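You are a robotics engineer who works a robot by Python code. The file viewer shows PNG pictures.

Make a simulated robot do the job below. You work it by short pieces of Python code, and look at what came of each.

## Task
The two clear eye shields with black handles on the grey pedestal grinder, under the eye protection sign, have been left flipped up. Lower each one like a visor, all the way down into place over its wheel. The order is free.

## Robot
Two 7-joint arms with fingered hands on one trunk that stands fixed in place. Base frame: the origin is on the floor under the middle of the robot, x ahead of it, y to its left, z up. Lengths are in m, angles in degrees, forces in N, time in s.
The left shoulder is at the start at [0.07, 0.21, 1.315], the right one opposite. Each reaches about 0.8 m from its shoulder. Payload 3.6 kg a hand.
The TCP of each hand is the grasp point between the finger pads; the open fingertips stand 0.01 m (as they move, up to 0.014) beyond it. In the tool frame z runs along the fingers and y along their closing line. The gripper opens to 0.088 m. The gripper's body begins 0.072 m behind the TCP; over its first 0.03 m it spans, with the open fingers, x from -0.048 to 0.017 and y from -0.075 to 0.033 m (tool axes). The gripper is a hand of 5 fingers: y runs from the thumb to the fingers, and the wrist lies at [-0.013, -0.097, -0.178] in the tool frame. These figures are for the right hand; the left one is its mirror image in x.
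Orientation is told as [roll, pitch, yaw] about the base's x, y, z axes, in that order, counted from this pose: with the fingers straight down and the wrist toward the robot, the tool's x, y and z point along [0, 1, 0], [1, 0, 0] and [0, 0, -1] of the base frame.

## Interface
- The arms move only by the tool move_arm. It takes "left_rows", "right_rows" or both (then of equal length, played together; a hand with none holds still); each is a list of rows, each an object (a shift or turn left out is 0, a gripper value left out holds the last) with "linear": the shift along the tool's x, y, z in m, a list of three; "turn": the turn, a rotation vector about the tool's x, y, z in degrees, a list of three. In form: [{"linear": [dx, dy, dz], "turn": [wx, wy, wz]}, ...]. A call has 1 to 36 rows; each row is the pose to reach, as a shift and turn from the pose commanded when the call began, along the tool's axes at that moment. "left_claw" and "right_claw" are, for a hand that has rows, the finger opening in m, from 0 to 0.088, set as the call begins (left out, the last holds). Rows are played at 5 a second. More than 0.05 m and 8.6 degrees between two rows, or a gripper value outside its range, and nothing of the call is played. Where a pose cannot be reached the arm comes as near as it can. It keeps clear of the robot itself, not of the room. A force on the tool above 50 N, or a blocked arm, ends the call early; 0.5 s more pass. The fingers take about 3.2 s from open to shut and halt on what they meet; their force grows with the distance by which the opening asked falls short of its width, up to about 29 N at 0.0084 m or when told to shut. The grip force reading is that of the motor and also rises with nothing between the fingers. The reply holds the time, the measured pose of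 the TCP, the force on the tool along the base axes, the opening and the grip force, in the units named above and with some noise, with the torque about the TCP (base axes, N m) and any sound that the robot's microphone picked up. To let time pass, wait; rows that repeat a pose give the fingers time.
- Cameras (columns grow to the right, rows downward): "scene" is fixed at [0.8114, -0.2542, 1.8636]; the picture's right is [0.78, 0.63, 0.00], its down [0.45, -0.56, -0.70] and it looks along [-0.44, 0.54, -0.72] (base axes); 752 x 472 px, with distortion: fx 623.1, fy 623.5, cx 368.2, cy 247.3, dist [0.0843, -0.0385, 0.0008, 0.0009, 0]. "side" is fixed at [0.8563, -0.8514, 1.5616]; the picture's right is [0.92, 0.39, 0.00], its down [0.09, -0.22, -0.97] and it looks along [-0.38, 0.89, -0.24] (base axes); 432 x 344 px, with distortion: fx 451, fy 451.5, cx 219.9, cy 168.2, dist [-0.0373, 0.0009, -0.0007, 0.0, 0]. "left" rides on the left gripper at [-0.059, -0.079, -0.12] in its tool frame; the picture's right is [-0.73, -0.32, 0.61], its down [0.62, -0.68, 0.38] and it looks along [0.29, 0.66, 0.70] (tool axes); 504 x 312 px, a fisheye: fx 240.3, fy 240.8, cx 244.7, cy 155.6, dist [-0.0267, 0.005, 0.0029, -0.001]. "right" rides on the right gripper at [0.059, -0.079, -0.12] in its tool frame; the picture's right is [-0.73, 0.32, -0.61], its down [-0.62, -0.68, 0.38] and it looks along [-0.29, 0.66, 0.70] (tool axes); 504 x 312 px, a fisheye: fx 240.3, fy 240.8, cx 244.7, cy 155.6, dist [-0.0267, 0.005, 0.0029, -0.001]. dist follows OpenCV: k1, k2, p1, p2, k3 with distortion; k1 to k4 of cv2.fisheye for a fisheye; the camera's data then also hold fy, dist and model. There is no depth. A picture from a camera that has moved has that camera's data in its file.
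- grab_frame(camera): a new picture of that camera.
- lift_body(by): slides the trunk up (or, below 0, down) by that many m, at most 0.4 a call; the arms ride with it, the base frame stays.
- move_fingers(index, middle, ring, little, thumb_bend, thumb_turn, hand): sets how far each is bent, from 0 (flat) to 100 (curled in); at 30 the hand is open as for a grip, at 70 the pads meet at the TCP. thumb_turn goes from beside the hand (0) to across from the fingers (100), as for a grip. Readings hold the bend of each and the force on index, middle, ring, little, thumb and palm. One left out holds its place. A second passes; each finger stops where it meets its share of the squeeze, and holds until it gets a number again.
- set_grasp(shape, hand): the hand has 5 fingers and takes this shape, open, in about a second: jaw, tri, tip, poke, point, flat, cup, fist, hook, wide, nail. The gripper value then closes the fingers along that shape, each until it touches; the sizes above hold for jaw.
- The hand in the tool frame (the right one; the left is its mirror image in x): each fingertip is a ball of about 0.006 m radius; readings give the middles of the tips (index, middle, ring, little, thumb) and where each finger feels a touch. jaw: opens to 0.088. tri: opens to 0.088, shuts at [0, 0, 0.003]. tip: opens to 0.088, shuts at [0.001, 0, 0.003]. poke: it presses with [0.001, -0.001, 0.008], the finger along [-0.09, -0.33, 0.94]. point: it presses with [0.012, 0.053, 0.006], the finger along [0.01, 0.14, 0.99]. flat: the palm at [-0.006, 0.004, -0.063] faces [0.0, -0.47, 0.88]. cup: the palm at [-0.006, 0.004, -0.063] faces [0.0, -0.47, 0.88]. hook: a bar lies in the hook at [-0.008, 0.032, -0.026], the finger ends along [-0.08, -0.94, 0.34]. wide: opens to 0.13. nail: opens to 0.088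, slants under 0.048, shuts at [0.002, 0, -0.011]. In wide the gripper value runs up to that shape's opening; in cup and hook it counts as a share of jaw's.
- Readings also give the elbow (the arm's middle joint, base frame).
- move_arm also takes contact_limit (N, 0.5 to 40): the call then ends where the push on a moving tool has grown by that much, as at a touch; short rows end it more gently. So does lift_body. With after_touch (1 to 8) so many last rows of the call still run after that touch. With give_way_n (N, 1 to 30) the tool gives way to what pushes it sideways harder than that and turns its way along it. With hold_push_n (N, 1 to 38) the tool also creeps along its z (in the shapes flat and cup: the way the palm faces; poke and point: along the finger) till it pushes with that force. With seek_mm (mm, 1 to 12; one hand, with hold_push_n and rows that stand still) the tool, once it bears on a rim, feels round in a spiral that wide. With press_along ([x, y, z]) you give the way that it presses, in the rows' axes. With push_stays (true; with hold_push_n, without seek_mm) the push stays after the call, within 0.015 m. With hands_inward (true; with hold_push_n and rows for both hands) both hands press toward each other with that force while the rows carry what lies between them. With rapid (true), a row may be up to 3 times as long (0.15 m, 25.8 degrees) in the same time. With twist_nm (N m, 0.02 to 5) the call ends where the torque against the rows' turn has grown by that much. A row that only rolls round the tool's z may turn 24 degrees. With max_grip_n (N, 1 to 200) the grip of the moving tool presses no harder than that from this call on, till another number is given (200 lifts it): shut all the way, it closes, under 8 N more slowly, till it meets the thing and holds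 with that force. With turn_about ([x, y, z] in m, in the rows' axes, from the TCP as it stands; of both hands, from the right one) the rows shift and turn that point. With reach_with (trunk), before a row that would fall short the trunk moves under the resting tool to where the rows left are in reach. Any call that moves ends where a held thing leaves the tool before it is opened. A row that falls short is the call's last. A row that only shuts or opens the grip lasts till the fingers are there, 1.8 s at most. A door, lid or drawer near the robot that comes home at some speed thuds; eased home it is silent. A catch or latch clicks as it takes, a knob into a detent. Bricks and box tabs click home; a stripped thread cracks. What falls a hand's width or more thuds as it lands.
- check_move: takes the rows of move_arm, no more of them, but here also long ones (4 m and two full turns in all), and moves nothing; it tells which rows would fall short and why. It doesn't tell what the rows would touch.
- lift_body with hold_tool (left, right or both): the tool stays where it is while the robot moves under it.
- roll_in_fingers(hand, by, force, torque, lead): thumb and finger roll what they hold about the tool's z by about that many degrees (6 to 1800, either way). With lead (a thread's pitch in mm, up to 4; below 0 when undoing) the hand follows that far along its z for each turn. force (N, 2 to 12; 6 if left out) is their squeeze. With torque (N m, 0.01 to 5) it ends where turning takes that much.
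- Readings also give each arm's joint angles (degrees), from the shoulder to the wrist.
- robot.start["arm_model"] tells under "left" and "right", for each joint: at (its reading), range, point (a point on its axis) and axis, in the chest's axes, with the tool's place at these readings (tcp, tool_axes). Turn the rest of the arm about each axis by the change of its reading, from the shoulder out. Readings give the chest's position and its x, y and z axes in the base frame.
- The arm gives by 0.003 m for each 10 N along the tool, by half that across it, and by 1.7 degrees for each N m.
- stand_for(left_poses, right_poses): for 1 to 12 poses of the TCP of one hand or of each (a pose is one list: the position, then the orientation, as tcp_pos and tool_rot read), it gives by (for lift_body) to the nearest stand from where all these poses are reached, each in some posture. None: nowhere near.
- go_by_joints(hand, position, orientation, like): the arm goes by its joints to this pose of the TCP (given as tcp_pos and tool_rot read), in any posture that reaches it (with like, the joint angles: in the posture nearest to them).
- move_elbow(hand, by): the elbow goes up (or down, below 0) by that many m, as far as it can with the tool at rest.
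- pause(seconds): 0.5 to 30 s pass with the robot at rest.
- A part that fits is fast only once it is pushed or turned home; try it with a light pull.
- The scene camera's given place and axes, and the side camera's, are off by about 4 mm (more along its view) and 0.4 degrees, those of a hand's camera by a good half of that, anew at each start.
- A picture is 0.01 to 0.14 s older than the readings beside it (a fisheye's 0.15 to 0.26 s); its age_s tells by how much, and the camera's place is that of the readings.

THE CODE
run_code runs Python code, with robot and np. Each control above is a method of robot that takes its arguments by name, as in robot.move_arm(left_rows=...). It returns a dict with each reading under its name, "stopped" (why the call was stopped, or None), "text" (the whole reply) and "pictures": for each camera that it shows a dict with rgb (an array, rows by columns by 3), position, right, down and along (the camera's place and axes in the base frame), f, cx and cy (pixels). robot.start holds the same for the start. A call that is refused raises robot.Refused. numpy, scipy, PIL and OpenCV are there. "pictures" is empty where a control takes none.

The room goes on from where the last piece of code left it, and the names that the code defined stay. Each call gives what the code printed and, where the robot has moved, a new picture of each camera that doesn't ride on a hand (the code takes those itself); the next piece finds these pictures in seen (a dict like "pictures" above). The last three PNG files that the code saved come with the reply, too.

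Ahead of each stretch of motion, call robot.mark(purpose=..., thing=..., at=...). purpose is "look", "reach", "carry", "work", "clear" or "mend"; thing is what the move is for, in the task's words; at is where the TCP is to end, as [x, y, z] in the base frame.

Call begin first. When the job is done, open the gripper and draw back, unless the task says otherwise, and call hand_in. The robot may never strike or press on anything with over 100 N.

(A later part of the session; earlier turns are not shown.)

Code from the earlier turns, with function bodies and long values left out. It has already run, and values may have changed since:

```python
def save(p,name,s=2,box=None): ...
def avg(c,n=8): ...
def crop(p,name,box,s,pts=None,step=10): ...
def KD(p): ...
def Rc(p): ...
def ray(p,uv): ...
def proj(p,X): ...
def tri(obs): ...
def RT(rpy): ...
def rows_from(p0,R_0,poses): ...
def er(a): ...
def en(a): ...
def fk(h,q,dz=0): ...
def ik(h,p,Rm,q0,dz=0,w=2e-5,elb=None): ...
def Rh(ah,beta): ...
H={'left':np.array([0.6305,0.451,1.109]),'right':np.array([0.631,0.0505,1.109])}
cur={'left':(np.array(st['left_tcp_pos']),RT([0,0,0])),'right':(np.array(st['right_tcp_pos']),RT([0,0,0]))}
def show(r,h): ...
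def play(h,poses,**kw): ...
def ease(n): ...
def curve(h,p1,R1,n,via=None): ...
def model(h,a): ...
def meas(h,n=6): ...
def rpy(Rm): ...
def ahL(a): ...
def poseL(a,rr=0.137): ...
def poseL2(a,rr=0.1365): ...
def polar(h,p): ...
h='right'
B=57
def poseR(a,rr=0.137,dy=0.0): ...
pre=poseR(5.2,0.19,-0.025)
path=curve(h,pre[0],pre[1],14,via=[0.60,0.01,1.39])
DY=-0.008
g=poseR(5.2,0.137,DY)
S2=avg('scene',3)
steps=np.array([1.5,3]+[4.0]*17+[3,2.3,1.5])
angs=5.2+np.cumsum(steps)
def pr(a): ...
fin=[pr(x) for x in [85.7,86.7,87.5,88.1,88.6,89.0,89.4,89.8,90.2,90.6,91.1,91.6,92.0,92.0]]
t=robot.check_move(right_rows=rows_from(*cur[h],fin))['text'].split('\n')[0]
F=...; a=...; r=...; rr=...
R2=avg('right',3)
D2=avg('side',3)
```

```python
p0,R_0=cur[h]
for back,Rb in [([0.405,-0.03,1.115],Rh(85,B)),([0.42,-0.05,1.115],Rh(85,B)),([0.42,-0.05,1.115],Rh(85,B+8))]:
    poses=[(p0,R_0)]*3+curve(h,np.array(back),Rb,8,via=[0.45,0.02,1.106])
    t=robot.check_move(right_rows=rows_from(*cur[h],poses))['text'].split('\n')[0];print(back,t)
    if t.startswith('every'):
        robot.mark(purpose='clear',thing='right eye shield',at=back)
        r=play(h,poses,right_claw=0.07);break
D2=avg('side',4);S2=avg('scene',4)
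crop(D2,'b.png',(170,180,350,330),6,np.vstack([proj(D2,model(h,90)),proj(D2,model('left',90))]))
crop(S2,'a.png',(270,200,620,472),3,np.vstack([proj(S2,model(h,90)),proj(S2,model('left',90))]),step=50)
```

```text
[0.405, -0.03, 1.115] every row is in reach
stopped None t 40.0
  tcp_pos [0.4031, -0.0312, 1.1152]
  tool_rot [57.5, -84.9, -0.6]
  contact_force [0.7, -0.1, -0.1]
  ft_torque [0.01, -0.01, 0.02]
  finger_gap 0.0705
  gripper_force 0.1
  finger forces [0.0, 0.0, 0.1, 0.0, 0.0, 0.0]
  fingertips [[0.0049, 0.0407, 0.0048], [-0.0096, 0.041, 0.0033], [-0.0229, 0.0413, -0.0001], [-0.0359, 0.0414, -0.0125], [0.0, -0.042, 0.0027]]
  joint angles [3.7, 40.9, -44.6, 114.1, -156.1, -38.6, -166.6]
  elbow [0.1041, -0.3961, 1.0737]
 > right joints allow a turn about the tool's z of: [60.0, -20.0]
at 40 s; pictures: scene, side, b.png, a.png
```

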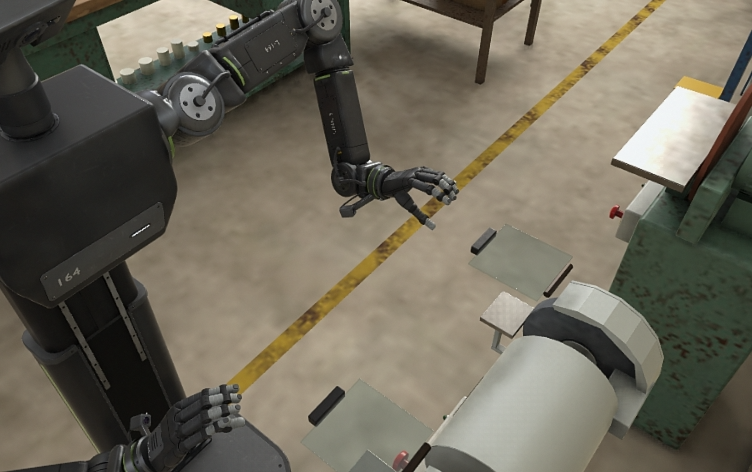

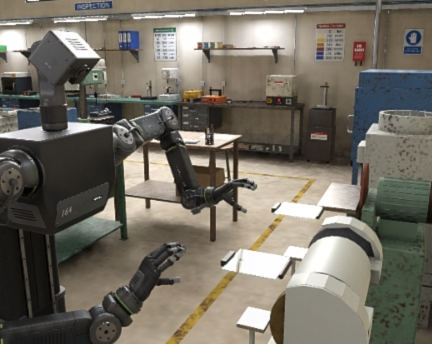

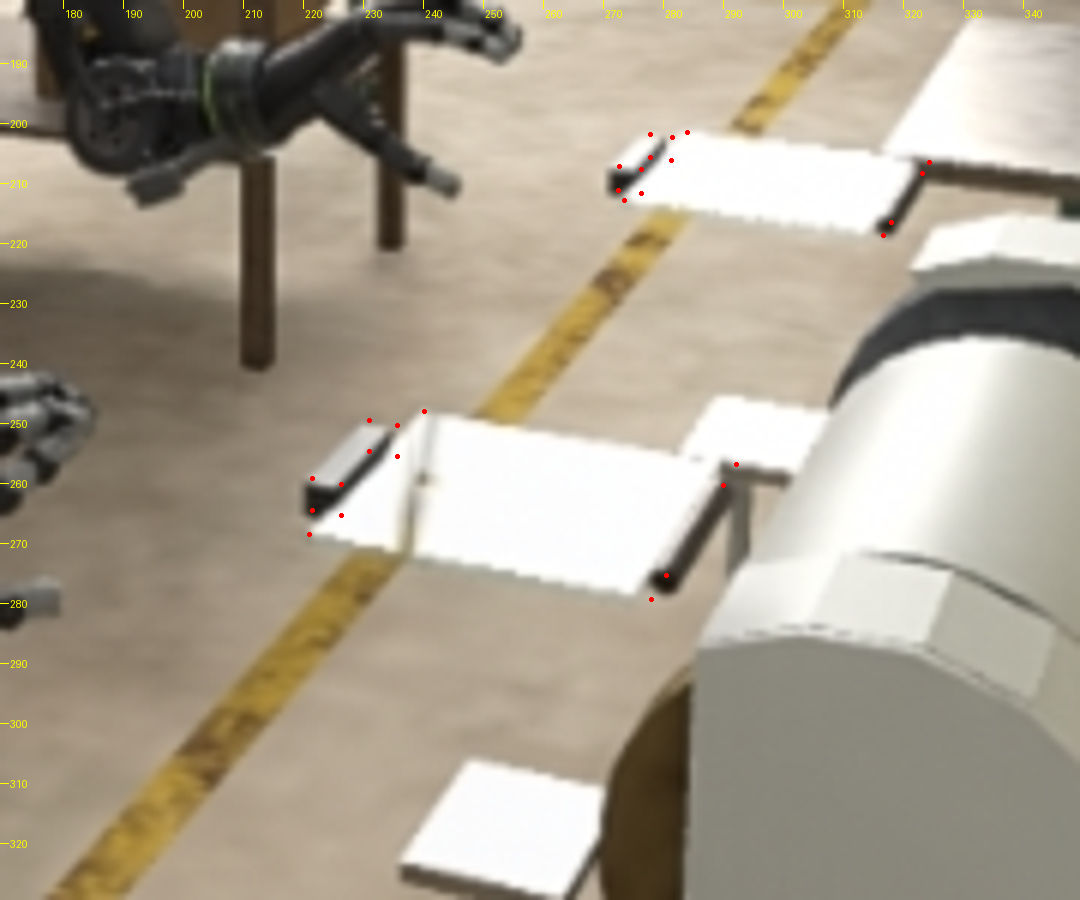

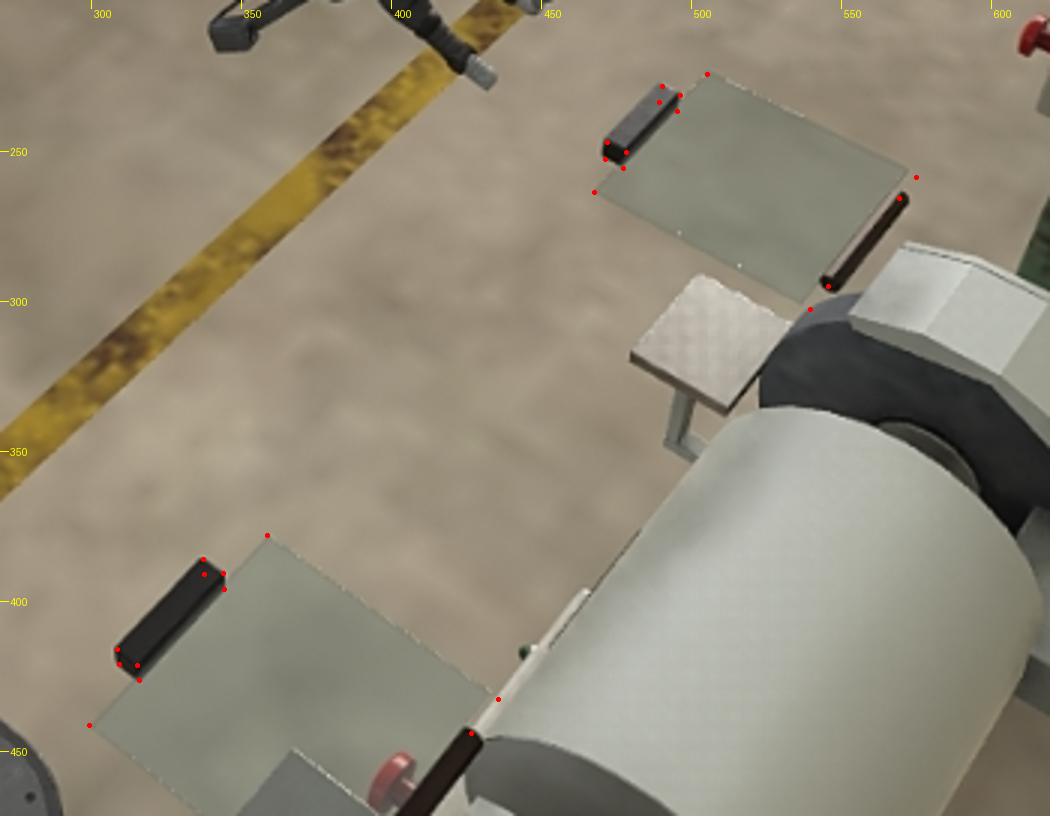

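Request:
hand_in()

```text
Handed in.
```

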